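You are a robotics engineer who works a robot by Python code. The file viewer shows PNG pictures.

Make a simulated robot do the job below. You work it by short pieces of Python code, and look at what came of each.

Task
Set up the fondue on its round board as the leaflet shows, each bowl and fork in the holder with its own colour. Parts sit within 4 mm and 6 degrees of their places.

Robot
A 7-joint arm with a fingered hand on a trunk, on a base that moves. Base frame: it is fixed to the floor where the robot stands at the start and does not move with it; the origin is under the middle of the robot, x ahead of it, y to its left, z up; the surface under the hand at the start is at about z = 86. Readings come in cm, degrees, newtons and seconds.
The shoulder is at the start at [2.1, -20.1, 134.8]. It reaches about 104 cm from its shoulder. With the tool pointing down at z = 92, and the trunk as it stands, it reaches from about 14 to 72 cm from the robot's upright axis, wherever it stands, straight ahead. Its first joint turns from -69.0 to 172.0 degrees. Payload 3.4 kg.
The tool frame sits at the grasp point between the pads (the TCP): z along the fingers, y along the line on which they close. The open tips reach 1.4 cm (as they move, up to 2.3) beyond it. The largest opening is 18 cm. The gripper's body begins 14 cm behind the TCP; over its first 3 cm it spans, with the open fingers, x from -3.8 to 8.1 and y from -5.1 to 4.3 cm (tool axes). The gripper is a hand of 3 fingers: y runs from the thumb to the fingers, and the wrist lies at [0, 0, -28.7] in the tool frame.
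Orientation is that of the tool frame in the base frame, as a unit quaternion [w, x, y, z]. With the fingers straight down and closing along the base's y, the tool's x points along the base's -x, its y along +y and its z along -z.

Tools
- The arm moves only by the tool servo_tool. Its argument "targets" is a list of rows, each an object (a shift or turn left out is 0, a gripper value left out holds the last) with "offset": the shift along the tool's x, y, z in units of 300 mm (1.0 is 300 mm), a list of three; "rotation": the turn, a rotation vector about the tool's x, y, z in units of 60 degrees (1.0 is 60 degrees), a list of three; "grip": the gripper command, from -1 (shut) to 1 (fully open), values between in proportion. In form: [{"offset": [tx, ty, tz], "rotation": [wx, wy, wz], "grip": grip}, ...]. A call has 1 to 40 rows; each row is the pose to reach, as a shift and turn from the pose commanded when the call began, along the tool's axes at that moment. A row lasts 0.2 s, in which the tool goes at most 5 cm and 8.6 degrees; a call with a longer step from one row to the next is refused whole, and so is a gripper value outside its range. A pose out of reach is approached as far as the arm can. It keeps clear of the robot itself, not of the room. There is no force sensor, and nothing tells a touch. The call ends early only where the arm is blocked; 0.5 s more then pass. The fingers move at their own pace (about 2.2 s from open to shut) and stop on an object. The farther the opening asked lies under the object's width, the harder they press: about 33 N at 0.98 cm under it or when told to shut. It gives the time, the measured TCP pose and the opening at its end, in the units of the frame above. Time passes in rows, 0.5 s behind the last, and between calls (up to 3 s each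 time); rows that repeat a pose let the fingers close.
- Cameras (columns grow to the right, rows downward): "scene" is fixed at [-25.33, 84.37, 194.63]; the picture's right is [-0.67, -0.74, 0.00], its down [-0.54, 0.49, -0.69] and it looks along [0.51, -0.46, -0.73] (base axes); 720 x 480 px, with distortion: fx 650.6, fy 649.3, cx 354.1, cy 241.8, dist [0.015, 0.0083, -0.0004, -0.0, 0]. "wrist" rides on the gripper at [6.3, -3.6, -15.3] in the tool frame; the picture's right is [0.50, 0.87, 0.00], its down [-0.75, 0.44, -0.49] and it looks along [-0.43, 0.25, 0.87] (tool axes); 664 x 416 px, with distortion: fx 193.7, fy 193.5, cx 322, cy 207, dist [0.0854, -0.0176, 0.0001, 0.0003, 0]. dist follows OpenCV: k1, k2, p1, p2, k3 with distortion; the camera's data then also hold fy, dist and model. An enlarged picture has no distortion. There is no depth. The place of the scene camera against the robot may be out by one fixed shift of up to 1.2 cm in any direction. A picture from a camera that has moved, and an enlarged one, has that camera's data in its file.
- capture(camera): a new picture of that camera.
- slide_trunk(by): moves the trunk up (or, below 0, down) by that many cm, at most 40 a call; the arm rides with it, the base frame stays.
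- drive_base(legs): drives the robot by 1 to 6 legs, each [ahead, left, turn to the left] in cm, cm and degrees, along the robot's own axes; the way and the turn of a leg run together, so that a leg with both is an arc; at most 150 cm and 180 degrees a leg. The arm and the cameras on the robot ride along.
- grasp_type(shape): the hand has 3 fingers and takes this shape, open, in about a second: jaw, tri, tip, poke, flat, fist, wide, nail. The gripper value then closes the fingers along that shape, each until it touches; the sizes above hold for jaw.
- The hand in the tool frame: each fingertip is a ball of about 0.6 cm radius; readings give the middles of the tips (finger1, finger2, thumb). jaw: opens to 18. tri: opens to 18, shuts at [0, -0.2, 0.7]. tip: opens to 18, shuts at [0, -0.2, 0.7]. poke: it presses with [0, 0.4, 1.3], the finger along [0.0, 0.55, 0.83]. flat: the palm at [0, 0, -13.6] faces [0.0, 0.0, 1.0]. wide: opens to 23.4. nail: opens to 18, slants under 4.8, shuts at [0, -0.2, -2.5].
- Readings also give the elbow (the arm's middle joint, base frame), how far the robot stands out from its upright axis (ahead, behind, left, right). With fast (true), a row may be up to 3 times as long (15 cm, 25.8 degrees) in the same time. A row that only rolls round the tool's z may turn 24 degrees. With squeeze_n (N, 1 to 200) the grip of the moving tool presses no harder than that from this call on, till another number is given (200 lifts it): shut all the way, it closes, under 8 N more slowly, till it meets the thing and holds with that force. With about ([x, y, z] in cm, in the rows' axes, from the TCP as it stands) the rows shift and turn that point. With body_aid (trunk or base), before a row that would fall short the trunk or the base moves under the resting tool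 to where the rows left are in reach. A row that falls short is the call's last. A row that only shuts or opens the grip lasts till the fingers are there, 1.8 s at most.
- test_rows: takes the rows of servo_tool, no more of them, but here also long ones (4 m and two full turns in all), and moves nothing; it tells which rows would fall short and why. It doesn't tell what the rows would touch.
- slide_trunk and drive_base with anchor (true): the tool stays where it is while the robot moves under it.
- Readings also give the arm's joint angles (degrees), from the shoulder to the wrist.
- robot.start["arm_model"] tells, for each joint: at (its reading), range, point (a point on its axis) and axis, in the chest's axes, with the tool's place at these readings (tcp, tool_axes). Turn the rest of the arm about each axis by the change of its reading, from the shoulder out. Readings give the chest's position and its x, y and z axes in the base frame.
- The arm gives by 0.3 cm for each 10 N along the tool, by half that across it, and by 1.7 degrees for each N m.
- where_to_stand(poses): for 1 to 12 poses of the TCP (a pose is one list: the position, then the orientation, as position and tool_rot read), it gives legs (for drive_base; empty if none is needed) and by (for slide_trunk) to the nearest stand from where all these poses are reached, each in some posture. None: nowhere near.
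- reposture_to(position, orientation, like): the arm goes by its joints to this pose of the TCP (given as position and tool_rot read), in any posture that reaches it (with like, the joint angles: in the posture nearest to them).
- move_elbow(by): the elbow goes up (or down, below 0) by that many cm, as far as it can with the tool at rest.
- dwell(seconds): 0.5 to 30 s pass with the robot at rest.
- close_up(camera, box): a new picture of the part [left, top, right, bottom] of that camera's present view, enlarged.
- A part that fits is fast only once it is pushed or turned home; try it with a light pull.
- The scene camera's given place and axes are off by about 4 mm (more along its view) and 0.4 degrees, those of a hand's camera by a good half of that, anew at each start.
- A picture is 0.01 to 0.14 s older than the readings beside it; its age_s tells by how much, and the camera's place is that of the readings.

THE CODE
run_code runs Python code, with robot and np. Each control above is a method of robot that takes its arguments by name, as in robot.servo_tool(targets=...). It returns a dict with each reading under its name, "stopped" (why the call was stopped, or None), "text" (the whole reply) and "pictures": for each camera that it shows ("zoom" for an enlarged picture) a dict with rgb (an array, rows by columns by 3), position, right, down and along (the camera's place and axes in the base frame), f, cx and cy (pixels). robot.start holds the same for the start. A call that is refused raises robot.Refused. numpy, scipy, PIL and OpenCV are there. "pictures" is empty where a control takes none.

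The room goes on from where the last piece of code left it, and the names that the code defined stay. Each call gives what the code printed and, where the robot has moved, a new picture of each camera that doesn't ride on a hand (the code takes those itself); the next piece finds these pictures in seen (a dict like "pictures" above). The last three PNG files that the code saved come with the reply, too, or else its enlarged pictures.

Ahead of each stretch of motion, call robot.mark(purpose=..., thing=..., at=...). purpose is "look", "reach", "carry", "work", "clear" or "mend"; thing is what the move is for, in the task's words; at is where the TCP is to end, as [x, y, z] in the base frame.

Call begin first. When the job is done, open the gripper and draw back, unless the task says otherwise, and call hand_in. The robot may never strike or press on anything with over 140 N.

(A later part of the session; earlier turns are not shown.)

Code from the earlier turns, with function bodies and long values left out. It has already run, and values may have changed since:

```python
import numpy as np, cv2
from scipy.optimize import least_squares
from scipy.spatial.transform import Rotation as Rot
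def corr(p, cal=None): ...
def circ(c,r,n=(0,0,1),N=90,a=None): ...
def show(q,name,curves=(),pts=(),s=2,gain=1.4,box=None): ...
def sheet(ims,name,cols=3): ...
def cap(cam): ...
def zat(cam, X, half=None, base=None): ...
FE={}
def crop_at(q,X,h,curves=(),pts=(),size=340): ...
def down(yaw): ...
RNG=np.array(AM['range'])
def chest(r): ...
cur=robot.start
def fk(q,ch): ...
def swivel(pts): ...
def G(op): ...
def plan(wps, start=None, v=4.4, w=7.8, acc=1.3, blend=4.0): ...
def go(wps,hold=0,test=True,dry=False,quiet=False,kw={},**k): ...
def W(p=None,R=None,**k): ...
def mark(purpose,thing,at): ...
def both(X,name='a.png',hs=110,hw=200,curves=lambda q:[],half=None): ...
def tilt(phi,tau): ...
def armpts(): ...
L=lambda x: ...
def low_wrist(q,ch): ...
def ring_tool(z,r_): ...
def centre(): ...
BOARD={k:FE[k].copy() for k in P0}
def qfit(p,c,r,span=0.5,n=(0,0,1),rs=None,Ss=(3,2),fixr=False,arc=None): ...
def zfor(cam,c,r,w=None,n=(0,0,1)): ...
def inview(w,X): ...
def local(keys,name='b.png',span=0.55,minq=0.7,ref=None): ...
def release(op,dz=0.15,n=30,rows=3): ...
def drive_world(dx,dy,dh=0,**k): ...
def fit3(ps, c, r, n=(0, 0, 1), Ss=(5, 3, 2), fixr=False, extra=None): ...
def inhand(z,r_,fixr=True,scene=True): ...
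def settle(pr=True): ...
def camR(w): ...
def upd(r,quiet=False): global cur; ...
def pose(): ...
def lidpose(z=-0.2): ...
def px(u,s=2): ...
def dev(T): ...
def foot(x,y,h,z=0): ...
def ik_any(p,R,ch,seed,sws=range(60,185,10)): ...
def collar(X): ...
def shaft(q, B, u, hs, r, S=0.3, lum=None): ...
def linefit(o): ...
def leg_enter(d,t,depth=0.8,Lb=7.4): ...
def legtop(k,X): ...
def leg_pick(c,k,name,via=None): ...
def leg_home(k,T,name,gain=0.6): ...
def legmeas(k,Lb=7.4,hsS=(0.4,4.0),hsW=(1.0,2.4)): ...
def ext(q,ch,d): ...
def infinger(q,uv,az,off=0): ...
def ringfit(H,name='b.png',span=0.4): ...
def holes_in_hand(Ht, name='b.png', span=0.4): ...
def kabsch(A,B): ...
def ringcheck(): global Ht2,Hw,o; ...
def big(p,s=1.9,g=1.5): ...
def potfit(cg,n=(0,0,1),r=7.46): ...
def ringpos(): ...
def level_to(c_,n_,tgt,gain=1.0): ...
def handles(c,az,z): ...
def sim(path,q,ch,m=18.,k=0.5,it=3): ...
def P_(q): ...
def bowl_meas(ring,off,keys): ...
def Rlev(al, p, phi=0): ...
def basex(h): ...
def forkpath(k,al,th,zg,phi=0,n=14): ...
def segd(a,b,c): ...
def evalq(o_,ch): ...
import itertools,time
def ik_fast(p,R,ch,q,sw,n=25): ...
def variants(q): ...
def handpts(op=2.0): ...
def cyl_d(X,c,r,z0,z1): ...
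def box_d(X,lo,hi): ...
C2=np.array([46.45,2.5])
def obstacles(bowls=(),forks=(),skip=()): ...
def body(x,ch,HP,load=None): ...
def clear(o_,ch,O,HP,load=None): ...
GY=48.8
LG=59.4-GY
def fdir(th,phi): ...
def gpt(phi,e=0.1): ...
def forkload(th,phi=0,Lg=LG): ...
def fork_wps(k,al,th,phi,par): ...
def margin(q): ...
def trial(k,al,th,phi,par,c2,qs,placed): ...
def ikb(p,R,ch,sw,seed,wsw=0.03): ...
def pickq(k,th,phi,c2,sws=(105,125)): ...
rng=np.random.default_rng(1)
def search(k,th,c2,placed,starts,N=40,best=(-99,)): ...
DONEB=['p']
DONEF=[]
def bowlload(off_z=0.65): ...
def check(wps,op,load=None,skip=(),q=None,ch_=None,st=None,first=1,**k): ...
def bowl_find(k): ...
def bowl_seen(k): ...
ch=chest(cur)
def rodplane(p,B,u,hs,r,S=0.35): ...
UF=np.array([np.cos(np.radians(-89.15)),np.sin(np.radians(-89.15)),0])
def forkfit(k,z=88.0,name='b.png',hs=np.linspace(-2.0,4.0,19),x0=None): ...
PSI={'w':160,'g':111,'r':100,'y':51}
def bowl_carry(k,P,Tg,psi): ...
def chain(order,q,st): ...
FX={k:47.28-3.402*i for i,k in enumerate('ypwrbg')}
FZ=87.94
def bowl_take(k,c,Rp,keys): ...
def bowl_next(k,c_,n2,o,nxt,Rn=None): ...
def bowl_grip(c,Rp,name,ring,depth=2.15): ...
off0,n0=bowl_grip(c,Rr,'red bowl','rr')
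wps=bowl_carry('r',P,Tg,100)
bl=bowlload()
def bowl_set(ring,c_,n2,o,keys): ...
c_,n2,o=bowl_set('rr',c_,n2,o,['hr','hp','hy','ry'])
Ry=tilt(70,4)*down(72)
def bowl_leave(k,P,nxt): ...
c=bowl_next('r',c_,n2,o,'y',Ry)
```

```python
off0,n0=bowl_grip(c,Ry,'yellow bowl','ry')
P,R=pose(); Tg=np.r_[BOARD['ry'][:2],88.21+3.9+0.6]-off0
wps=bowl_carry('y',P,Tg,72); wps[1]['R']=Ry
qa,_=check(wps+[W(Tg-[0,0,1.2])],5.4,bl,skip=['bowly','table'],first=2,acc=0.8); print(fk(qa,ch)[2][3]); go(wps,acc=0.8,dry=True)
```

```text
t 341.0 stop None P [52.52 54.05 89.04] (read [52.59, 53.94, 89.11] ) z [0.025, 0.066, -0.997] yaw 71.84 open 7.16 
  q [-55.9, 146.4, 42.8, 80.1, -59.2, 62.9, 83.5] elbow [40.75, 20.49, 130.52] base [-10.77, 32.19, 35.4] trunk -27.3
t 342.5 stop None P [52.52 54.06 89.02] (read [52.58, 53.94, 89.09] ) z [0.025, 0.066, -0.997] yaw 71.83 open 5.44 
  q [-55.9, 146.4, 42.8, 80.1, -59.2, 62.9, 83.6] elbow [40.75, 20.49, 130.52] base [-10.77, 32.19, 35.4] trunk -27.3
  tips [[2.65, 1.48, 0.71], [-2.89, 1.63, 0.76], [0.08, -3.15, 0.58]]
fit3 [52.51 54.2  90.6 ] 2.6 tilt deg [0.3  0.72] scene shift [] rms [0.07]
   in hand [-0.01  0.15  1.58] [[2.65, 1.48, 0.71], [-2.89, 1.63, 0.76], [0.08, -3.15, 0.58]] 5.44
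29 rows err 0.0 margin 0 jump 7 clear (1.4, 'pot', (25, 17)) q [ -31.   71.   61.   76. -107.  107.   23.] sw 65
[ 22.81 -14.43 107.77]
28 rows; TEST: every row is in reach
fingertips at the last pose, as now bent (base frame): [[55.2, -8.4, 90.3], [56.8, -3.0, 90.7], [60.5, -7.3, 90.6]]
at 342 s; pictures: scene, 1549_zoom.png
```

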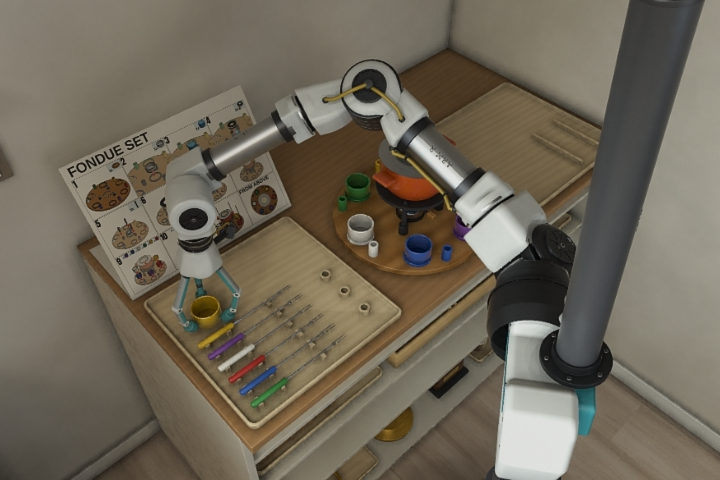

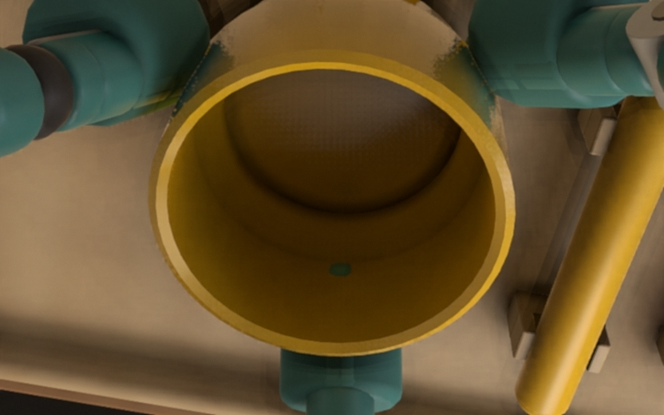

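```python
def armclear(wps,q=None,st=None,**k):
    c2=chest(cur); o_=sim(plan(wps,st,**k),cur['joint angles'] if q is None else q,c2,14,0.7); return clear(o_,c2,obstacles(DONEB,DONEF),handpts(1)[36:37])
ac=armclear(wps,acc=0.8); print(ac)
if ac[0]>3:
    r=go(wps,acc=0.8)
    c_,n2,o=bowl_meas('ry',off0,['hr','hy','hg'])
```

```text
(6.7, 'pot', (27, 6))
t 348.8 stop None P [57.42 -6.34 91.1 ] (read [57.51, -6.28, 91.06] ) z [0.026, 0.066, -0.998] yaw 72.41 open 5.42 
  q [-31.0, 72.4, 63.9, 78.1, -106.9, 109.1, 24.4] elbow [23.3, -14.3, 108.45] base [-10.77, 32.19, 35.4] trunk -27.3
fit3 [57.48 -6.17 92.71] 2.6 tilt deg [0.87 0.97] scene shift [array([-0.3 , -0.16,  0.03])] rms [0.1, 0.52]
   in hand [0.05 0.17 1.61] [[2.74, 1.62, 0.72], [-2.89, 1.63, 0.76], [0.08, -3.15, 0.58]] 5.42
   hr [-0.01 -0.18  0.  ] 0.638 0.12 1.0 True
   hy [-0.06 -0.22  0.  ] 0.637 0.13 1.0 True
   hg [-0.04 -0.24  0.  ] 0.618 0.44 0.89 True
local offset [-0.04 -0.17 -0.04] rms 0.005 ['hr', 'hy', 'hg']
foot minus ring [0.26 0.11 0.64] tilt [0.87 0.97]
at 349 s; pictures: scene, a.png
```

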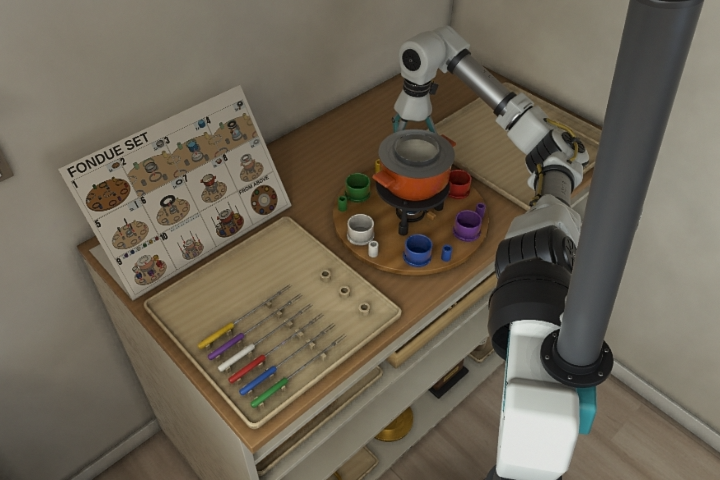

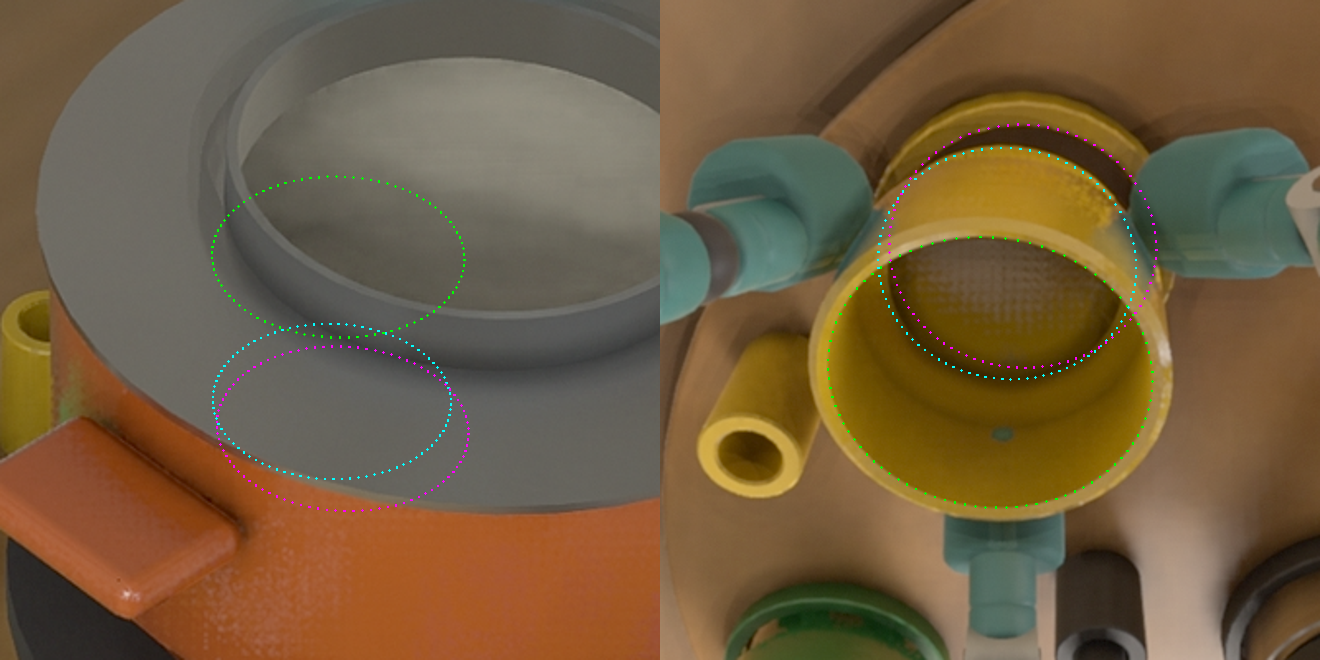

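```python
def bowl_meas(ring,off,keys):
    off2,n2=inhand(off[2],2.6,scene=False)
    o=local(keys,name=None); c_=pose()[0]+off2
    print('foot minus ring',c_-3.9*n2-o-BOARD[ring][:3],'tilt',np.degrees(n2[:2]))
    q=corr(zat('wrist',c_-[0,0,2],half=110)); crop_at(q,c_-[0,0,2],200,[circ(c_,2.6,n2),circ(BOARD[ring][:3]+o,2.65)],size=660).save('a.png')
    return c_,n2,o
c_,n2,o=bowl_meas('ry',off0,['hr','hy','hg'])
c_,n2,o=bowl_set('ry',c_,n2,o,['hr','hy','hg'])
bowl_seen('r').save('c.png')
```

```text
fit3 [57.48 -6.17 92.71] 2.6 tilt deg [0.92 0.97] scene shift [] rms [0.1]
   in hand [0.05 0.17 1.61] [[2.74, 1.62, 0.72], [-2.89, 1.63, 0.76], [0.08, -3.15, 0.58]] 5.42
   hr [-0.01 -0.18  0.  ] 0.638 0.12 1.0 True
   hy [-0.06 -0.22  0.  ] 0.637 0.12 1.0 True
   hg [-0.04 -0.24  0.  ] 0.617 0.48 0.94 True
local offset [-0.04 -0.17 -0.04] rms 0.005 ['hr', 'hy', 'hg']
foot minus ring [0.26 0.11 0.64] tilt [0.92 0.97]
t 350.3 stop None P [57.03 -6.45 89.78] (read [57.12, -6.33, 89.96] ) z [0.033, 0.076, -0.997] yaw 72.3 open 5.39 
  q [-35.0, 71.3, 65.1, 78.8, -105.3, 106.1, 24.5] elbow [22.41, -14.74, 108.45] base [-10.77, 32.19, 35.4] trunk -27.3
fit3 [57.07 -6.32 91.39] 2.6 tilt deg [ 0.67 -0.11] scene shift [] rms [0.1]
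   in hand [0.04 0.13 1.61] [[2.74, 1.62, 0.72], [-2.83, 1.55, 0.76], [0.04, -3.22, 0.76]] 5.39
   hr [-0.06 -0.14  0.  ] 0.635 0.11 1.0 True
   hy [-0.16 -0.27  0.  ] 0.632 0.13 1.0 True
   hg [-0.09 -0.29  0.  ] 0.678 0.21 0.82 True
local offset [-0.11 -0.14 -0.1 ] rms 0.015 ['hr', 'hy', 'hg']
foot minus ring [-0.05  0.   -0.62] tilt [ 0.67 -0.11]
placed r [ 0.07 -0.05  0.  ] 2.599 (0.26, np.float64(0.89))
at 350 s; pictures: scene, a.png, c.png
```

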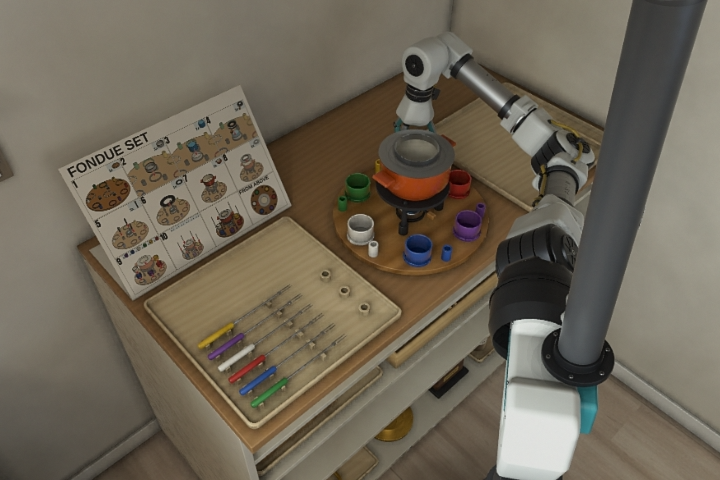

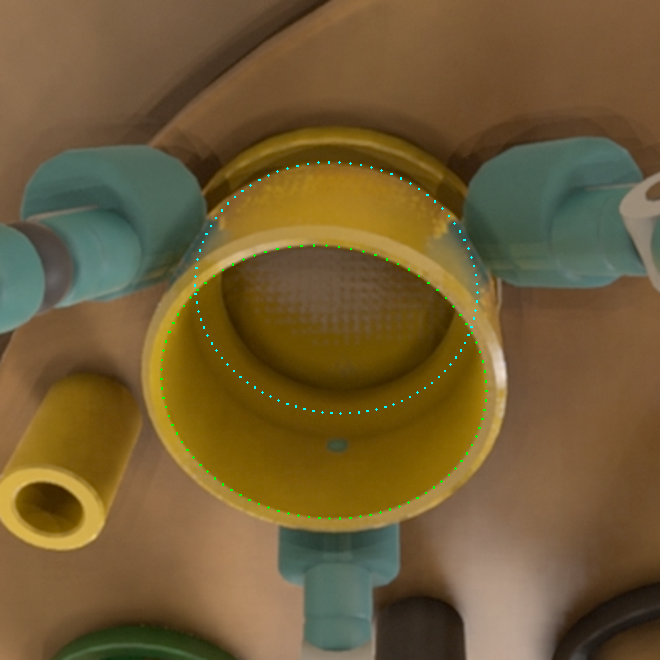

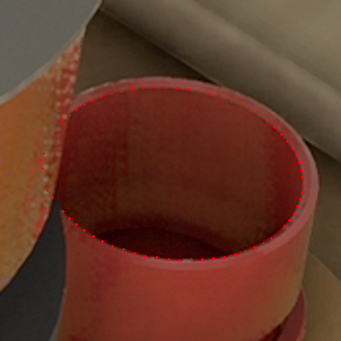

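```python
DONEB[:]=list('yrpbwg'); ch=chest(cur); TH=32
T0=np.array([np.cos(np.radians(0.85)),np.sin(np.radians(0.85)),0]); ZT=np.array([0,0,0.7])
def Rv(v,psi):
    n=np.linalg.norm(v); return (tilt(np.degrees(np.arctan2(v[1],v[0])),n) if n>1e-6 else Rot.identity())*down(psi)
def vpsi(R):
    z=R.apply([0,0,1]); t=np.degrees(np.arccos(np.clip(-z[2],-1,1))); h=z[:2]/max(np.linalg.norm(z[:2]),1e-9); v=h*t
    x=(Rv(v,0)*down(0).inv()).inv().apply(R.apply([1,0,0])); return v,np.degrees(np.arctan2(-x[1],-x[0]))
def pickpose(k,phi,lam,th=TH):
    R0=Rot.from_rotvec(np.radians(lam)*UF)*Rlev(-89.15,90+th,phi); return np.array([FX[k],GY,FZ])-R0.apply(ZT),R0
def placepose(k,R0,side,h=0.7):
    M=np.c_[UF,T0,np.cross(UF,T0)]; t=side*T0; N=np.c_[[0,0,1.],t,np.cross([0,0,1.],t)]; Rf=Rot.from_matrix(N@M.T)*R0
    return np.r_[BOARD['h'+k][:2],90.71+h+LG]-Rf.apply(ZT),Rf
def mids(Ra,Rb,dpsi_turn,S):
    va,pa=vpsi(Ra); vb,pb=vpsi(Rb); d=(pb-pa+180)%360-180+360*dpsi_turn
    return [Rv(va+(vb-va)*sv+np.array(dv),pa+d*sp) for sv,sp,dv in S]
def outv(k): H=BOARD['h'+k][:2]; return np.r_[(H-C2)/np.linalg.norm(H-C2),0]
def carry_wps(k,P0,R0,Pf,Rf,turn,x):
    if BOARD['h'+k][1]<0:
        R1,R2=mids(R0,Rf,turn,[(x[0],x[1],x[2:4]),(x[4],x[5],x[6:8])])
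        return [W(P0+[0,-0.5,8],R0,v=2.5,b=4),W([0.5*(P0[0]+Pf[0])+x[10],20,x[9]],R1,b=8),W(np.r_[Pf[:2],x[9]+x[11]]+x[8]*outv(k),R2,b=5),W(Pf+[0,0,4]+0.2*x[8]*outv(k),Rf,b=2),W(Pf,v=1.5)]
    R1,=mids(R0,Rf,turn,[(x[0]+0.3,x[1],x[2:4])])
    return [W(P0+[0,-0.5,8],R0,v=2.5,b=4),W(np.r_[0.5*(P0[:2]+Pf[:2])+[x[10],3],x[9]-7],R1,b=8),W(Pf+[0,0,4]+0.3*x[8]*outv(k),Rf,b=2),W(Pf,v=1.5)]
def back_wps(kp,Pa,Ra,P0,R0,turn,x):
    pre=[W(P0-6*R0.apply([0,0,1])+[0,0,1],R0,b=2),W(P0-2.5*R0.apply([0,0,1]),v=2)]
    if kp=='bowl':
        R1,R2=mids(Ra,R0,turn,[(0.1,0.15,(0,0)),(x[4],x[5],x[6:8])])
        return [W(Pa+[0.1,-0.1,4],v=2,b=1),W(Pa+[1,-1,21],R1,b=6),W([50+x[10],22,x[9]-3],R2,b=8)]+pre
    hb=-Ra.apply([0,0,1]); hb[2]=0; hb/=np.linalg.norm(hb)
    if BOARD['h'+kp][1]<0:
        R1,R2=mids(Ra,R0,turn,[(x[0],x[1]*0.5,x[2:4]),(x[4],x[5],x[6:8])])
        return [W(Pa+3.5*hb+[0,0,2.5],v=2,b=2),W(np.r_[Pa[:2],x[9]+x[11]]+4*hb,R1,b=4),W([0.5*(P0[0]+Pa[0])+x[10],22,x[9]],R2,b=8)]+pre
    R1,=mids(Ra,R0,turn,[(x[0]+0.3,x[1],x[2:4])])
    return [W(Pa+4*hb+[0,0,2.5],v=2,b=2),W(np.r_[0.5*(P0[:2]+Pa[:2])+[x[10],4],x[9]-10],R1,b=8)]+pre
LO=np.array([-0.5,0.1,-25,-25,0.2,0.6,-25,-25,1,113,-6,-1]); HI=np.array([0.7,0.7,25,25,1.0,1.0,25,25,6,119,6,3])
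def score(wps,st,q,O,HP,load,a=1,b=0,fin=True):
    pth=plan(wps,st,v=6,w=12,acc=4); o_=sim(pth,q,ch,14,1.0,it=3); err=max(x[3] for x in o_)
    if err>0.5: return -3-min(err,20)*0.3,None,None
    jump=max(np.abs(o_[i+1][0]-o_[i][0]).max() for i in range(len(o_)-1)); lim=margin(o_[-1][0]); lm=min(margin(x[0]) for x in o_)
    cl=clear(o_[a:len(o_)-b],ch,O,HP,load); tv=sum(np.abs(o_[i+1][0]-o_[i][0]).sum() for i in range(len(o_)-1))
    return min(cl[0],2.5)*(1 if cl[0]>1.5 else 2)-(0 if cl[0]>1.5 else 1.5)+min(lim,13)*0.15+min(lm,6)*0.1-max(0,jump-22)*0.06-len(pth)*0.04-tv*0.001,(cl,round(lim),round(lm),round(jump),len(pth),round(tv)),o_[-1][0]
def opt(fn,N,x0=None):
    best=(-99,None,None,None)
    for n in range(N):
        x=(x0 if (n==0 and x0 is not None) else LO+(HI-LO)*rng.random(12)) if (n<N*0.4 or best[3] is None) else np.clip(best[3]+(HI-LO)*0.12*rng.normal(size=12),LO,HI)
        s,info,qf=fn(x)
        if s>best[0]: best=(s,info,qf,x)
    return best
def load_for(R0): 
    f=R0.inv().apply(UF); return np.array([np.r_[ZT+f*t,0.6 if t<8-LG else 0.35] for t in np.linspace(-LG+0.6,22.6-LG,12)])
# static look: which (phi, lam, side) give good end postures
t0=time.time()
for k in 'yrpgwb':
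    for side in (1,-1):
        for lam in (-20,0,20):
            P0,R0=pickpose(k,0,lam); Pf,Rf=placepose(k,R0,side); z=Rf.apply([0,0,1]); al=np.degrees(np.arctan2(z[1],z[0])); inw=np.degrees(np.arctan2(*(-outv(k))[[1,0]]))
            if abs((al-inw+180)%360-180)>115: continue
            res=[]
            for sw in (100,125,150,175):
                q,e=ikb(Pf,Rf,ch,sw,[20,120,-30,90,-100 if al>0 else -90,90,0] if al>0 else [-25,135,15,120,-95,100,70],0.3)
                if e>0.05: q,e=ikb(Pf,Rf,ch,sw,[80,120,-90,70,-40,95,-100] if al>0 else [-25,135,15,120,-95,100,70],0.3)
                m6=np.min(np.minimum(q-RNG[:,0],RNG[:,1]-q)[:6]); res.append((sw,round(m6)) if e<0.05 else (sw,None))
            print(k,side,lam,'heading',round(al),res)
print(time.time()-t0)
```

```text
y 1 -20 heading -109 [(100, None), (125, None), (150, 9), (175, None)]
y 1 0 heading -89 [(100, None), (125, 5), (150, 8), (175, None)]
y -1 -20 heading 71 [(100, None), (125, None), (150, 1), (175, 23)]
y -1 0 heading 91 [(100, None), (125, None), (150, None), (175, 5)]
y -1 20 heading 111 [(100, None), (125, None), (150, None), (175, None)]
r -1 -20 heading 71 [(100, None), (125, None), (150, None), (175, 19)]
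r -1 0 heading 91 [(100, None), (125, None), (150, None), (175, None)]
r -1 20 heading 111 [(100, None), (125, None), (150, None), (175, None)]
p 1 20 heading -69 [(100, None), (125, None), (150, None), (175, None)]
p -1 -20 heading 71 [(100, None), (125, None), (150, None), (175, 8)]
p -1 0 heading 91 [(100, None), (125, None), (150, None), (175, 6)]
p -1 20 heading 111 [(100, None), (125, 5), (150, 7), (175, 6)]
g 1 -20 heading -109 [(100, None), (125, None), (150, None), (175, None)]
g 1 0 heading -89 [(100, None), (125, None), (150, None), (175, None)]
g 1 20 heading -69 [(100, None), (125, 4), (150, None), (175, None)]
g -1 20 heading 111 [(100, 14), (125, 17), (150, 16), (175, 11)]
w 1 -20 heading -109 [(100, None), (125, None), (150, None), (175, None)]
w 1 0 heading -89 [(100, None), (125, None), (150, None), (175, None)]
w 1 20 heading -69 [(100, None), (125, None), (150, None), (175, None)]
b 1 -20 heading -109 [(100, None), (125, None), (150, 0), (175, None)]
b 1 0 heading -89 [(100, None), (125, 0), (150, None), (175, None)]
b 1 20 heading -69 [(100, None), (125, None), (150, None), (175, None)]
b -1 -20 heading 71 [(100, None), (125, None), (150, None), (175, None)]
b -1 0 heading 91 [(100, None), (125, None), (150, None), (175, 1)]
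30.182957887649536
at 350 s; pictures: none, as the robot has not moved
```

```python
t0=time.time()
def statq(Pf,Rf,c2,sw):
    best=None
    for seed in ([-20,120,0,100,-100,90,60],[40,120,-60,80,-30,90,-100],[-20,120,0,100,80,-90,-100],[40,120,-60,80,150,-90,60]):
        q,e=ik_fast(Pf,Rf,c2,seed,sw,n=40)
        if e<0.05:
            m6=np.min(np.minimum(q-RNG[:,0],RNG[:,1]-q)[:6]); j=int(np.argmin(np.minimum(q-RNG[:,0],RNG[:,1]-q)[:6]))+1
            if best is None or m6>best[0]: best=(round(m6),j,int(np.sign(q[5])))
    return best
def static(c2,th,ks='yrpgwb'):
  for k in ks:
    for side in (1,-1):
        for lam in (-20,0,20):
            P0,R0=pickpose(k,0,lam,th); Pf,Rf=placepose(k,R0,side); z=Rf.apply([0,0,1]); al=np.degrees(np.arctan2(z[1],z[0])); inw=np.degrees(np.arctan2(*(-outv(k))[[1,0]]))
            if abs((al-inw+180)%360-180)>115 or (k in 'yp' and side==1): continue
            print(k,side,lam,'heading',round(al),[(sw,statq(Pf,Rf,c2,sw)) for sw in (100,125,150,175)])
static(ch,32)
print(time.time()-t0)
```

```text
y -1 -20 heading 71 [(100, (37, 2, 1)), (125, (32, 2, 1)), (150, (27, 2, 1)), (175, (23, 2, -1))]
y -1 0 heading 91 [(100, (8, 6, -1)), (125, (10, 6, 1)), (150, (9, 6, 1)), (175, (5, 6, -1))]
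y -1 20 heading 111 [(100, None), (125, None), (150, None), (175, None)]
r -1 -20 heading 71 [(100, (24, 6, 1)), (125, (24, 2, 1)), (150, (24, 2, 1)), (175, (19, 6, 1))]
r -1 0 heading 91 [(100, (-1, 6, -1)), (125, (2, 6, 1)), (150, (1, 6, 1)), (175, (-2, 6, -1))]
r -1 20 heading 111 [(100, None), (125, None), (150, None), (175, None)]
p -1 -20 heading 71 [(100, (0, 2, 1)), (125, (1, 2, 1)), (150, (4, 2, 1)), (175, (8, 2, -1))]
p -1 0 heading 91 [(100, (13, 2, 1)), (125, (13, 2, 1)), (150, (14, 2, 1)), (175, (15, 6, 1))]
p -1 20 heading 111 [(100, (-2, 6, -1)), (125, (5, 6, 1)), (150, (7, 6, 1)), (175, (6, 6, 1))]
g 1 -20 heading -109 [(100, (-26, 6, -1)), (125, (-10, 6, -1)), (150, (0, 2, -1)), (175, (-15, 2, -1))]
g 1 0 heading -89 [(100, (-22, 6, -1)), (125, (-3, 6, 1)), (150, (-2, 2, -1)), (175, (-19, 2, -1))]
g 1 20 heading -69 [(100, (-16, 6, 1)), (125, (4, 6, -1)), (150, (-2, 2, -1)), (175, (-22, 2, -1))]
g -1 20 heading 111 [(100, (14, 6, 1)), (125, (17, 6, 1)), (150, (16, 6, 1)), (175, (11, 6, 1))]
w 1 -20 heading -109 [(100, (-26, 6, -1)), (125, (-7, 6, -1)), (150, (-4, 2, -1)), (175, (-23, 2, -1))]
w 1 0 heading -89 [(100, (-26, 6, -1)), (125, (-4, 6, 1)), (150, (-7, 2, -1)), (175, (-27, 2, -1))]
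w 1 20 heading -69 [(100, (-25, 6, 1)), (125, (-1, 6, 1)), (150, (-8, 2, -1)), (175, (-29, 2, -1))]
b 1 -20 heading -109 [(100, (-22, 6, 1)), (125, (-1, 6, -1)), (150, (1, 2, -1)), (175, (-21, 2, -1))]
b 1 0 heading -89 [(100, (-23, 6, 1)), (125, (0, 6, 1)), (150, (-3, 2, 1)), (175, (-25, 2, -1))]
b 1 20 heading -69 [(100, (-23, 6, -1)), (125, (-2, 4, 1)), (150, (-5, 2, 1)), (175, (-27, 2, -1))]
b -1 -20 heading 71 [(100, (-10, 2, 1)), (125, (-10, 2, 1)), (150, (-8, 2, -1)), (175, (-5, 2, -1))]
b -1 0 heading 91 [(100, (3, 2, 1)), (125, (2, 2, 1)), (150, (1, 2, 1)), (175, (1, 2, -1))]
10.551886320114136
at 350 s; pictures: none, as the robot has not moved
```

```python
def single(phi):
    # tool-frame unit vector toward the single finger
    a=np.radians(phi+(-90 if phi%120==0 else 90)); return np.array([np.cos(a),np.sin(a),0])
def pickpose(k,phi,lam,th=TH,e=0.27,X=None):
    R0=Rot.from_rotvec(np.radians(lam)*UF)*Rlev(-89.15,90+th,phi); return (np.array([FX[k],GY,FZ]) if X is None else X)-R0.apply(ZT+e*single(phi)),R0
rng=np.random.default_rng(2); t0=time.time()
def plan_fork(kp,st,q,k,opts,placed,N=36,side=-1):
    out=[]
    for phi,lam,tb,tc in opts:
        P0,R0=pickpose(k,phi,lam); Pf,Rf=placepose(k,R0,side)
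        O=obstacles('yrpbwg',placed,['table'] )
        O['table']=lambda X:box_d(X,[26,-60,0],[92,65,86.6])
        b=opt(lambda x:score(back_wps(kp,st[0],st[1],P0,R0,tb,x),st,q,O,handpts(2.2),None,a=2),N)
        if b[2] is None: print('  ',k,phi,lam,tb,'no way in',round(b[0],1)); continue
        qs=sim([(P0,R0,None)],b[2],ch,14,0.5,it=6)[0][0]
        O2=obstacles('yrpbwg',placed,['h'+k,'table'])
        c=opt(lambda x:score(carry_wps(k,P0,R0,Pf,Rf,tc,x),(P0,R0),qs,O2,handpts(0.4),load_for(R0),a=2),N+14)
        print('  ',k,phi,lam,tb,tc,'in',round(b[0],2),b[1],qs.round(0),'| carry',round(c[0],2),c[1],None if c[2] is None else c[2].round(0))
        if c[2] is not None: out.append(dict(s=b[0]+c[0],k=k,phi=phi,lam=lam,tb=tb,tc=tc,xb=b[3],xc=c[3],qs=qs,qf=c[2],Pf=Pf,Rf=Rf,P0=P0,R0=R0,side=side))
    return sorted(out,key=lambda a:-a['s'])
for phi in (120,-120,0):
    P0,R0=pickpose('y',phi,-15); Pf,Rf=placepose('y',R0,-1); print(phi,vpsi(R0),vpsi(Rf))
Y=plan_fork('bowl',pose(),np.array(cur['joint angles']),'y',[(120,-15,0,0),(120,-15,0,1),(120,-15,0,-1),(-120,-15,0,0),(-120,-15,0,1),(-120,-15,0,-1),(0,-15,0,0)],[])
print(time.time()-t0)
```

```text
120 (array([-13.87,  32.13]), np.float64(-153.47386363573622)) (array([14.18, 56.24]), np.float64(15.84999999999999))
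-120 (array([-13.87,  32.13]), np.float64(-33.4738636357362)) (array([14.18, 56.24]), np.float64(135.85000000000002))
0 (array([-13.87,  32.13]), np.float64(86.5261363642638)) (array([14.18, 56.24]), np.float64(-104.14999999999999))
   y 120 -15 0 no way in -3.8
   y 120 -15 0 no way in -3.8
   y 120 -15 0 no way in -3.9
   y -120 -15 0 no way in -3.9
   y -120 -15 0 no way in -3.9
   y -120 -15 0 no way in -4.0
   y 0 -15 0 no way in -3.9
21.530944108963013
at 350 s; pictures: none, as the robot has not moved
```

```python
st=pose(); P0,R0=pickpose('y',0,-15); x=(LO+HI)/2
pth=plan(back_wps('bowl',st[0],st[1],P0,R0,0,x),st,v=6,w=12,acc=4); o_=sim(pth,np.array(cur['joint angles']),ch,14,1.0,it=3)
for p_,a in zip(pth,o_): print(p_[0].round(0),a[0].round(0),round(a[3],1),round(swivel(a[1])))
```

```text
[57. -6. 91.] [ -36.   73.   66.   76. -104.  106.   23.] 0.0 66
[57. -7. 93.] [ -37.   74.   69.   76. -104.  108.   23.] 0.0 66
[57. -7. 97.] [ -38.   76.   73.   74. -104.  111.   23.] 0.0 64
[ 58.  -7. 102.] [ -55.   82.   92.   68. -100.  115.   21.] 0.0 64
[ 58.  -7. 108.] [-66.  82. 106.  69. -97. 115.  22.] 3.2 62
[ 57.  -2. 111.] [-66.  83. 107.  73. -91. 115.  27.] 4.6 61
[ 55.   4. 112.] [-66.  84. 105.  78. -84. 115.  35.] 3.8 62
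[ 53.   9. 112.] [-66.  88. 104.  81. -78. 115.  41.] 2.6 63
[ 52.  15. 112.] [-28.  93.  65.  82. -72. 115.  47.] 0.2 65
[ 51.  21. 112.] [-31.  95.  62.  86. -65. 108.  51.] 0.0 71
[ 50.  26. 109.] [-35.  97.  60.  90. -61.  99.  53.] 0.0 77
[ 49.  31. 106.] [-39.  99.  57.  93. -58.  89.  54.] 0.0 83
[ 49.  36. 102.] [-45. 102.  55.  95. -56.  79.  53.] 0.0 89
[49. 40. 98.] [-51. 106.  53.  95. -52.  70.  51.] 0.0 95
[49. 44. 95.] [-55. 110.  51.  95. -49.  62.  48.] 0.0 99
[48. 46. 94.] [-57. 112.  49.  95. -47.  58.  47.] 0.0 102
[48. 47. 92.] [-57. 114.  47.  95. -46.  55.  46.] 0.0 104
[48. 47. 91.] [-57. 115.  45.  95. -45.  53.  45.] 0.0 106
at 350 s; pictures: none, as the robot has not moved
```

```python
_bw=back_wps
def back_wps(kp,Pa,Ra,P0,R0,turn,x):
    if kp!='bowl': return _bw(kp,Pa,Ra,P0,R0,turn,x)
    pre=[W(P0-6*R0.apply([0,0,1])+[0,0,1],R0,b=2),W(P0-2.5*R0.apply([0,0,1]),v=2)]
    R1,R2=mids(Ra,R0,turn,[(0.05,0.25*x[1],(0,0)),(x[4]*0.6,x[5]*0.7,x[6:8]*0.5)])
    return [W(Pa+[0.1,-0.1,4],v=2,b=1),W([61,-7,97.5],b=3),W([66,0,98.5],R1,b=5),W([63+x[10]*0.4,22,x[9]-15],R2,b=8)]+pre
t0=time.time()
Y=plan_fork('bowl',pose(),np.array(cur['joint angles']),'y',[(120,-15,0,0),(120,-15,0,-1),(-120,-15,0,0),(-120,-15,0,-1),(0,-15,0,0),(0,-15,0,-1),(-60,-15,0,0),(60,-15,0,-1)],[],N=24)
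print(time.time()-t0)
```

```text
y 120 -15 0 0 in 3.11 ((2.3, 'table', (15, 11)), 9, 7, 9, 18, 365) [-59. 117.  44.  96. -44.  49. -76.] | carry -9.0 None None
   y 120 -15 0 -1 in 3.05 ((2.3, 'table', (15, 11)), 8, 7, 10, 18, 366) [-60. 117.  44.  96. -44.  49. -76.] | carry 3.54 ((2.7, 'bowly', (22, 39)), 14, 8, 13, 25, 513) [-28.  72.  61.  50. -60. 101.  64.]
   y -120 -15 0 0 in 3.12 ((2.3, 'table', (13, 22)), 9, 7, 17, 16, 441) [-57. 118.  40.  96. -41.  47. 162.] | carry 3.34 ((2.7, 'bowly', (22, 39)), 12, 6, 16, 25, 580) [-22.  71.  60.  49. -65. 103. -55.]
   y -120 -15 0 -1 in 3.09 ((2.3, 'table', (14, 22)), 9, 7, 17, 17, 436) [-57. 118.  39.  96. -41.  47. 162.] | carry -9.0 None None
   y 0 -15 0 0 in 3.29 ((2.3, 'table', (13, 0)), 9, 7, 12, 16, 313) [-59. 117.  43.  96. -43.  49.  44.] | carry 1.02 ((2.7, 'bowly', (20, 39)), 0, 0, 17, 23, 564) [   5.   66.   61.   49.  -89.  114. -172.]
   y 0 -15 0 -1 in 3.3 ((2.3, 'table', (13, 0)), 9, 7, 12, 16, 315) [-59. 117.  43.  96. -43.  49.  44.] | carry 2.78 ((2.7, 'bowly', (22, 39)), 30, 0, 23, 25, 603) [ 10. 117. -72.  66.  30.  84. 142.]
   y -60 -15 0 0 in 2.76 ((1.7, 'table', (13, 22)), 10, 6, 15, 16, 402) [-58. 118.  41.  95. -41.  48. 102.] | carry 3.36 ((2.7, 'bowly', (21, 39)), 12, 7, 16, 24, 536) [ -21.   71.   60.   49.  -65.  103. -115.]
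   y 60 -15 0 -1 in 2.55 ((1.7, 'table', (13, 0)), 8, 7, 9, 16, 303) [-60. 117.  44.  95. -43.  49. -17.] | carry 3.7 ((2.7, 'bowly', (20, 39)), 13, 9, 12, 23, 433) [-25.  72.  61.  50. -62. 102. 125.]
60.28019690513611
at 350 s; pictures: none, as the robot has not moved
```

```python
Ysel=[a for a in Y if a['phi']==120][0]
def after(a):
    Pi=a['Pf']-[0,0,3.7]; q=sim(plan([W(Pi)],(a['Pf'],a['Rf'])),a['qf'],ch,14,0.7)[-1]; print('   inserted',q[0].round(0),round(q[3],2),'elbow',q[1][3],'low',round(low_wrist(q[0],ch)[0],1)); return (Pi,a['Rf']),q[0]
stY,qY=after(Ysel); t0=time.time()
Rr_=plan_fork('y',stY,qY,'r',[(120,-14,0,-1),(120,-14,1,-1),(0,-14,0,-1),(-120,-14,0,0),(-120,-14,-1,0)],['y'],N=30)
print(time.time()-t0)
```

```text
inserted [-27.  70.  57.  50. -59.  99.  61.] 0.0 elbow [ 22.66 -14.12 106.43] low 103.0
   r 120 -14 0 no way in -5.9
   r 120 -14 1 -1 in 2.78 ((1.6, 'forky', (0, 11)), 20, 11, 13, 23, 449) [-50. 115.  35. 114. -54.  39. -61.] | carry 2.67 ((2.5, 'pot', (12, 39)), 18, 0, 23, 28, 660) [ 78. 118. -99.  54. -14.  97.  37.]
   r 0 -14 0 -1 in 3.07 ((1.6, 'forky', (0, 11)), 15, 9, 10, 19, 318) [-54. 113.  41. 114. -58.  42.  62.] | carry 2.66 ((2.7, 'bowlr', (25, 39)), 15, 0, 22, 28, 684) [ 78. 118. -99.  54. -14.  97. 157.]
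   r -120 -14 0 0 in 1.68 ((1.6, 'forky', (0, 11)), 10, 0, 24, 19, 547) [-36. 126.  13. 117. -32.  28. 161.] | carry 2.91 ((2.7, 'bowlr', (23, 39)), 12, 5, 20, 26, 738) [102. 117. -98.  50. -35. 103. -73.]
   r -120 -14 -1 0 in 1.17 ((1.7, 'forky', (0, 11)), 7, 2, 22, 29, 694) [-37. 124.  14. 117. -35.  29. 163.] | carry 3.26 ((2.7, 'bowlr', (22, 39)), 13, 8, 21, 25, 763) [ 98. 117. -98.  50. -31. 102. -74.]
36.77970767021179
at 350 s; pictures: none, as the robot has not moved
```

```python
P,R=pose(); mark('clear','yellow bowl',[P[0],P[1],94]); release(7.2,dz=0.1)
a=Ysel; P,R=pose(); mark('reach','yellow fork',a['P0'])
wps=back_wps('bowl',P,R,a['P0'],a['R0'],a['tb'],a['xb']); wps[2]['g']=1.8
print([ (np.round(x_['p'],1)) for x_ in wps])
check(wps,4,skip=['table','bowly'],first=0); print(armclear(wps))
r=go(wps)
print(cur['fingertips'])
X=np.array([FX['y'],GY,FZ]); both(X+[0,0,1],'a.png',hs=200,hw=200,half=90)
w=cap('wrist'); show(corr(w),'w.png',s=2,gain=1.2);
```

```text
t 352.1 stop None P [57.01 -6.42 90.05] (read [57.17, -6.46, 90.13] ) z [0.033, 0.076, -0.997] yaw 72.4 open 7.17 
  q [-35.0, 71.4, 65.2, 78.7, -105.3, 106.3, 24.3] elbow [22.06, -14.86, 108.37] base [-10.77, 32.19, 35.4] trunk -27.3
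[array([57.1, -6.5, 94. ]), array([61. , -7. , 97.5]), array([66. ,  0. , 98.5]), array([ 63.1,  22. , 104. ]), array([48.5, 45.3, 94.5]), array([47.7, 47.1, 90.6])]
26 rows err 0.0 margin 6 jump 7 clear (1.5, 'pot', (0, 17)) q [-58. 115.  46.  95. -45.  53. -75.] sw 106
(7.2, 'pot', (0, 6))
t 357.9 stop None P [47.89 47.09 90.63] (read [47.99, 47.09, 90.57] ) z [-0.224, 0.528, -0.819] yaw -154.13 open 1.75 
  q [-51.3, 116.8, 37.0, 97.1, -40.9, 49.6, -76.8] elbow [38.51, 1.15, 124.57] base [-10.77, 32.19, 35.4] trunk -27.3
[[1.27, 0.8, 0.74], [-1.35, 0.68, 0.67], [-0.05, -1.52, 0.67]]
at 358 s; pictures: scene, a.png, w.png
```

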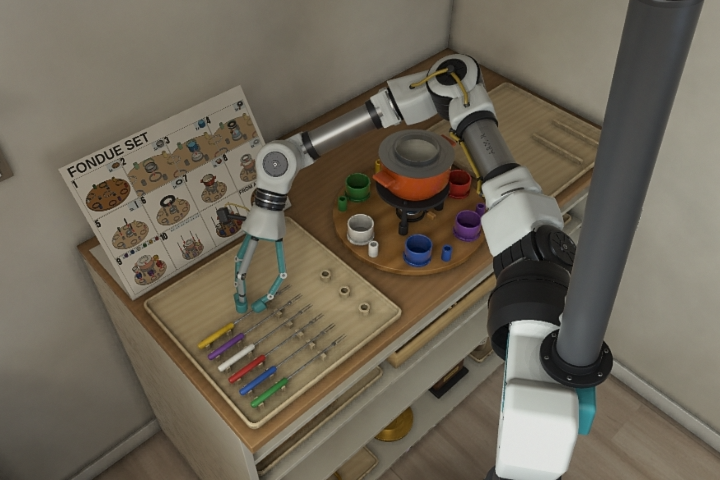

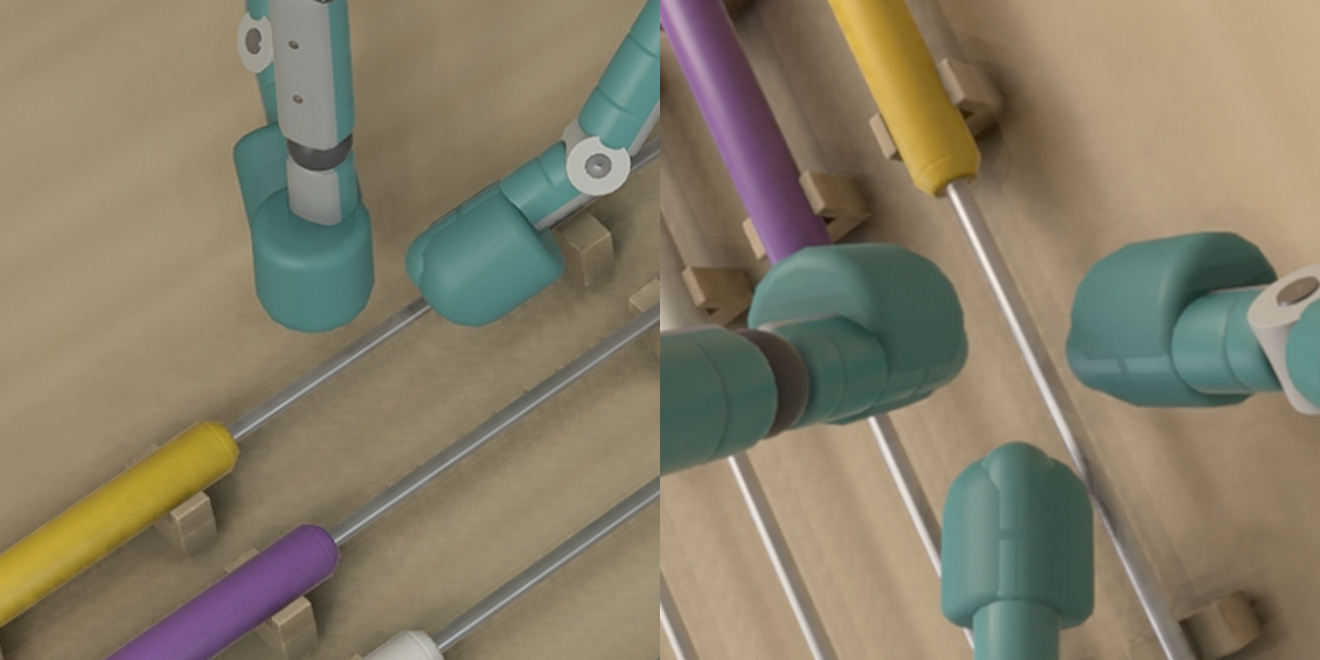

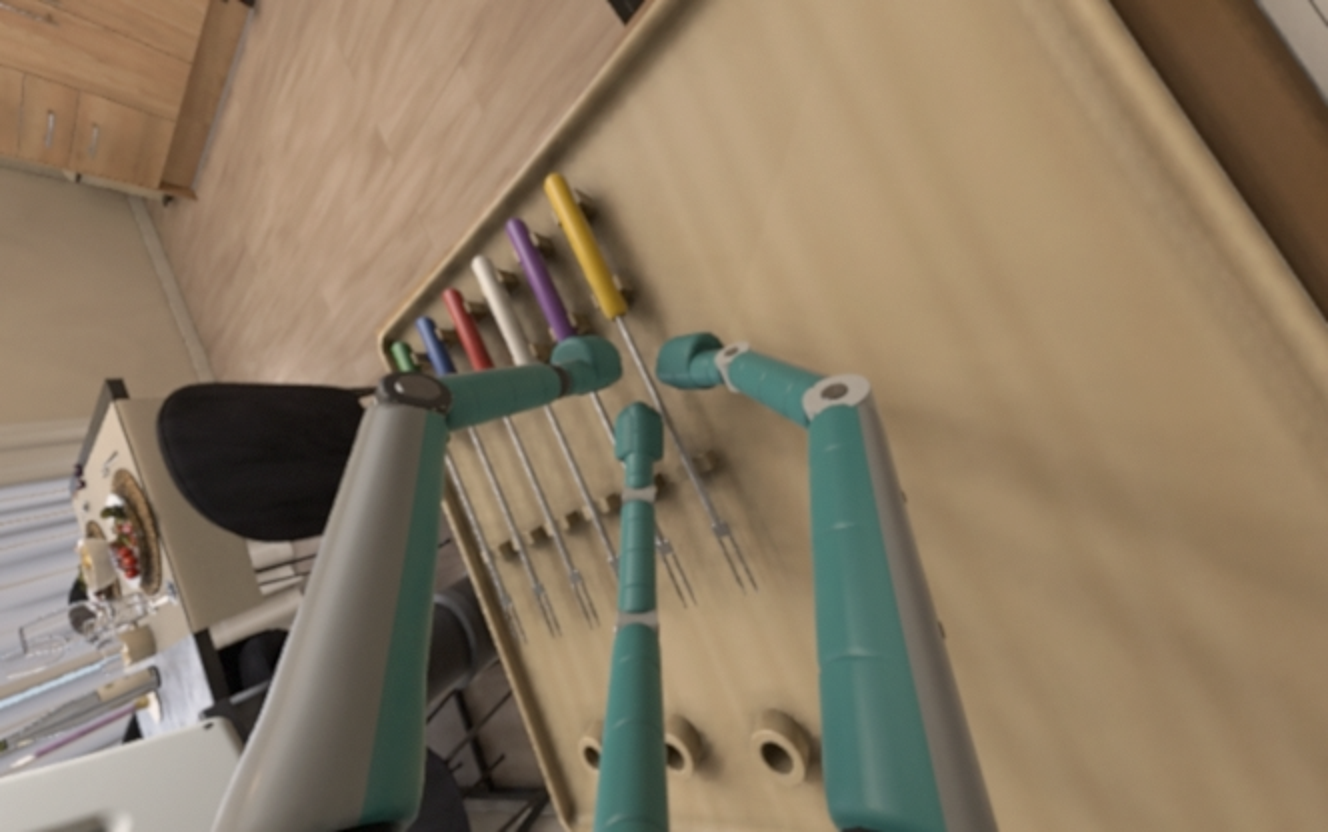

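```python
def forkloc(ks,name='b.png',ranges=((-9.5,-4.0,0.585),(1.0,4.2,0.16),(6.2,8.0,0.16))):
    w=cap('wrist'); A=[];b=[];ims=[]
    for k in ks:
        B=np.array([FX[k],GY,FZ])
        for h0,h1,r_ in ranges:
            X=B+UF*(h0+h1)/2
            if not inview(w,X): continue
            p=zat('wrist',X,base=w); q=corr(p); lat,o,E=shaft(q,B,UF,np.linspace(h0,h1,14),r_,S=0.4)
            good=o[:,3]>0.5*np.median(o[:,3]); m=np.median(o[good,1]); sd=np.median(np.abs(o[good,1]-m)); wd=np.median(o[good,2])
            ok=sd<0.02 and abs(wd-2*r_)<0.06; print('  ',k,(h0,h1),lat,round(m,3),round(sd,3),round(wd,2),ok)
            ims.append(crop_at(q,X,200,pts=[E],size=300))
            if ok: A.append(lat[[0,2]]); b.append(m)
    if name: sheet(ims,name,6)
    A=np.array(A+[[0,0.03]]); b=np.array(b+[0]); d=least_squares(lambda x:A@x-b,[0,0],loss='cauchy',f_scale=0.03).x; print('fork shift x,z',d,'res',np.round(A@d-b,2)); return np.array([d[0],0,d[1]])
d=forkloc('ypwr')
```

```text
y (-9.5, -4.0) [-0.89 -0.01  0.45] -0.005 0.01 1.18 True
   y (1.0, 4.2) [-0.89 -0.01  0.45] 0.08 0.11 0.35 False
   y (6.2, 8.0) [-0.89 -0.01  0.45] -0.065 0.0 0.33 True
   p (-9.5, -4.0) [-0.82 -0.01  0.57] -0.005 0.005 1.19 True
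   p (1.0, 4.2) [-0.82 -0.01  0.57] -0.085 0.005 0.27 True
   p (6.2, 8.0) [-0.82 -0.01  0.57] -0.22 0.125 0.25 False
   w (-9.5, -4.0) [-0.74 -0.01  0.67] -0.015 0.005 1.2 True
   w (1.0, 4.2) [-0.74 -0.01  0.67] -0.03 0.0 0.39 False
   w (6.2, 8.0) [-0.74 -0.01  0.67] -0.055 0.0 0.33 True
   r (-9.5, -4.0) [-0.67 -0.01  0.74] -0.02 0.005 1.19 True
   r (1.0, 4.2) [-0.67 -0.01  0.74] -0.03 0.005 0.39 False
   r (6.2, 8.0) [-0.67 -0.01  0.74] -0.03 0.013 0.37 True
fork shift x,z [ 0.03 -0.01] res [-0.02  0.04 -0.02  0.06 -0.01  0.03 -0.01  0.   -0.  ]
at 358 s; pictures: b.png
```

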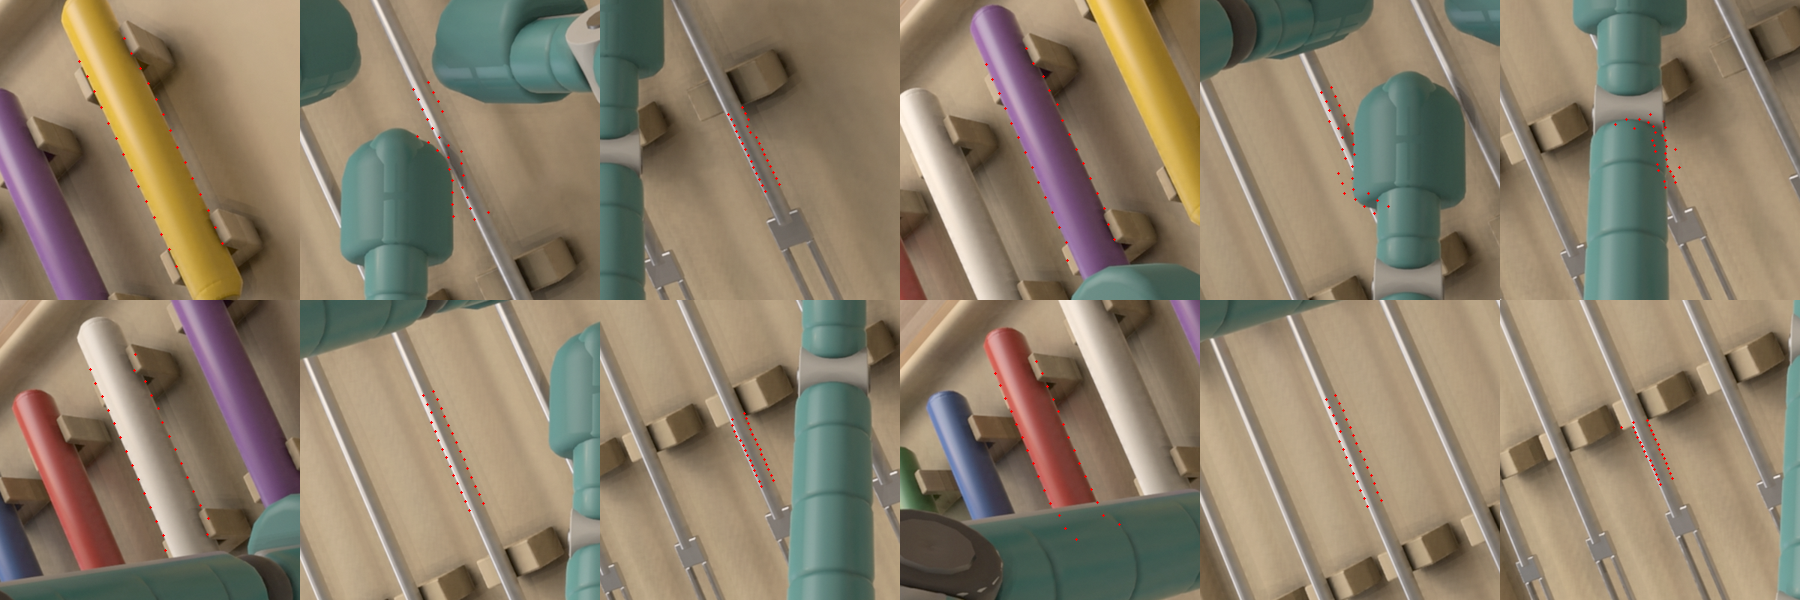

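```python
P0,R0=pickpose('y',120,-15,X=np.array([FX['y'],GY,FZ])+[0.01,0,-0.02])
r=go([W(P0,R0,v=1.2)],acc=0.8)
d=forkloc('ypw',name=None,ranges=((-9.5,-4.0,0.585),))
P,R=pose(); print('shaft in tool',R.inv().apply(np.array([FX['y'],GY,FZ])+d-P),'wanted',ZT+0.27*single(120))
X=np.array([FX['y'],GY,FZ]); both(X+[0,0,0.3],'a.png',hs=130,hw=130)
```

```text
t 359.7 stop None P [46.98 48.3  88.52] (read [47.28, 48.44, 88.52] ) z [-0.224, 0.53, -0.818] yaw -154.17 open 1.75 
  q [-51.4, 119.9, 32.7, 98.3, -37.4, 44.3, -79.2] elbow [38.73, 3.11, 125.22] base [-10.77, 32.19, 35.4] trunk -27.3
   y (-9.5, -4.0) [-0.89 -0.01  0.46] 0.148 0.008 1.19 True
   p (-9.5, -4.0) [-0.8  -0.01  0.59] 0.155 0.01 1.19 True
   w (-9.5, -4.0) [-0.72 -0.01  0.69] 0.145 0.005 1.2 True
fork shift x,z [-0.13  0.08] res [ 0. -0.  0.  0.]
shaft in tool [ 0.36 -0.01  0.63] wanted [0.23 0.13 0.7 ]
at 360 s; pictures: scene, a.png
```

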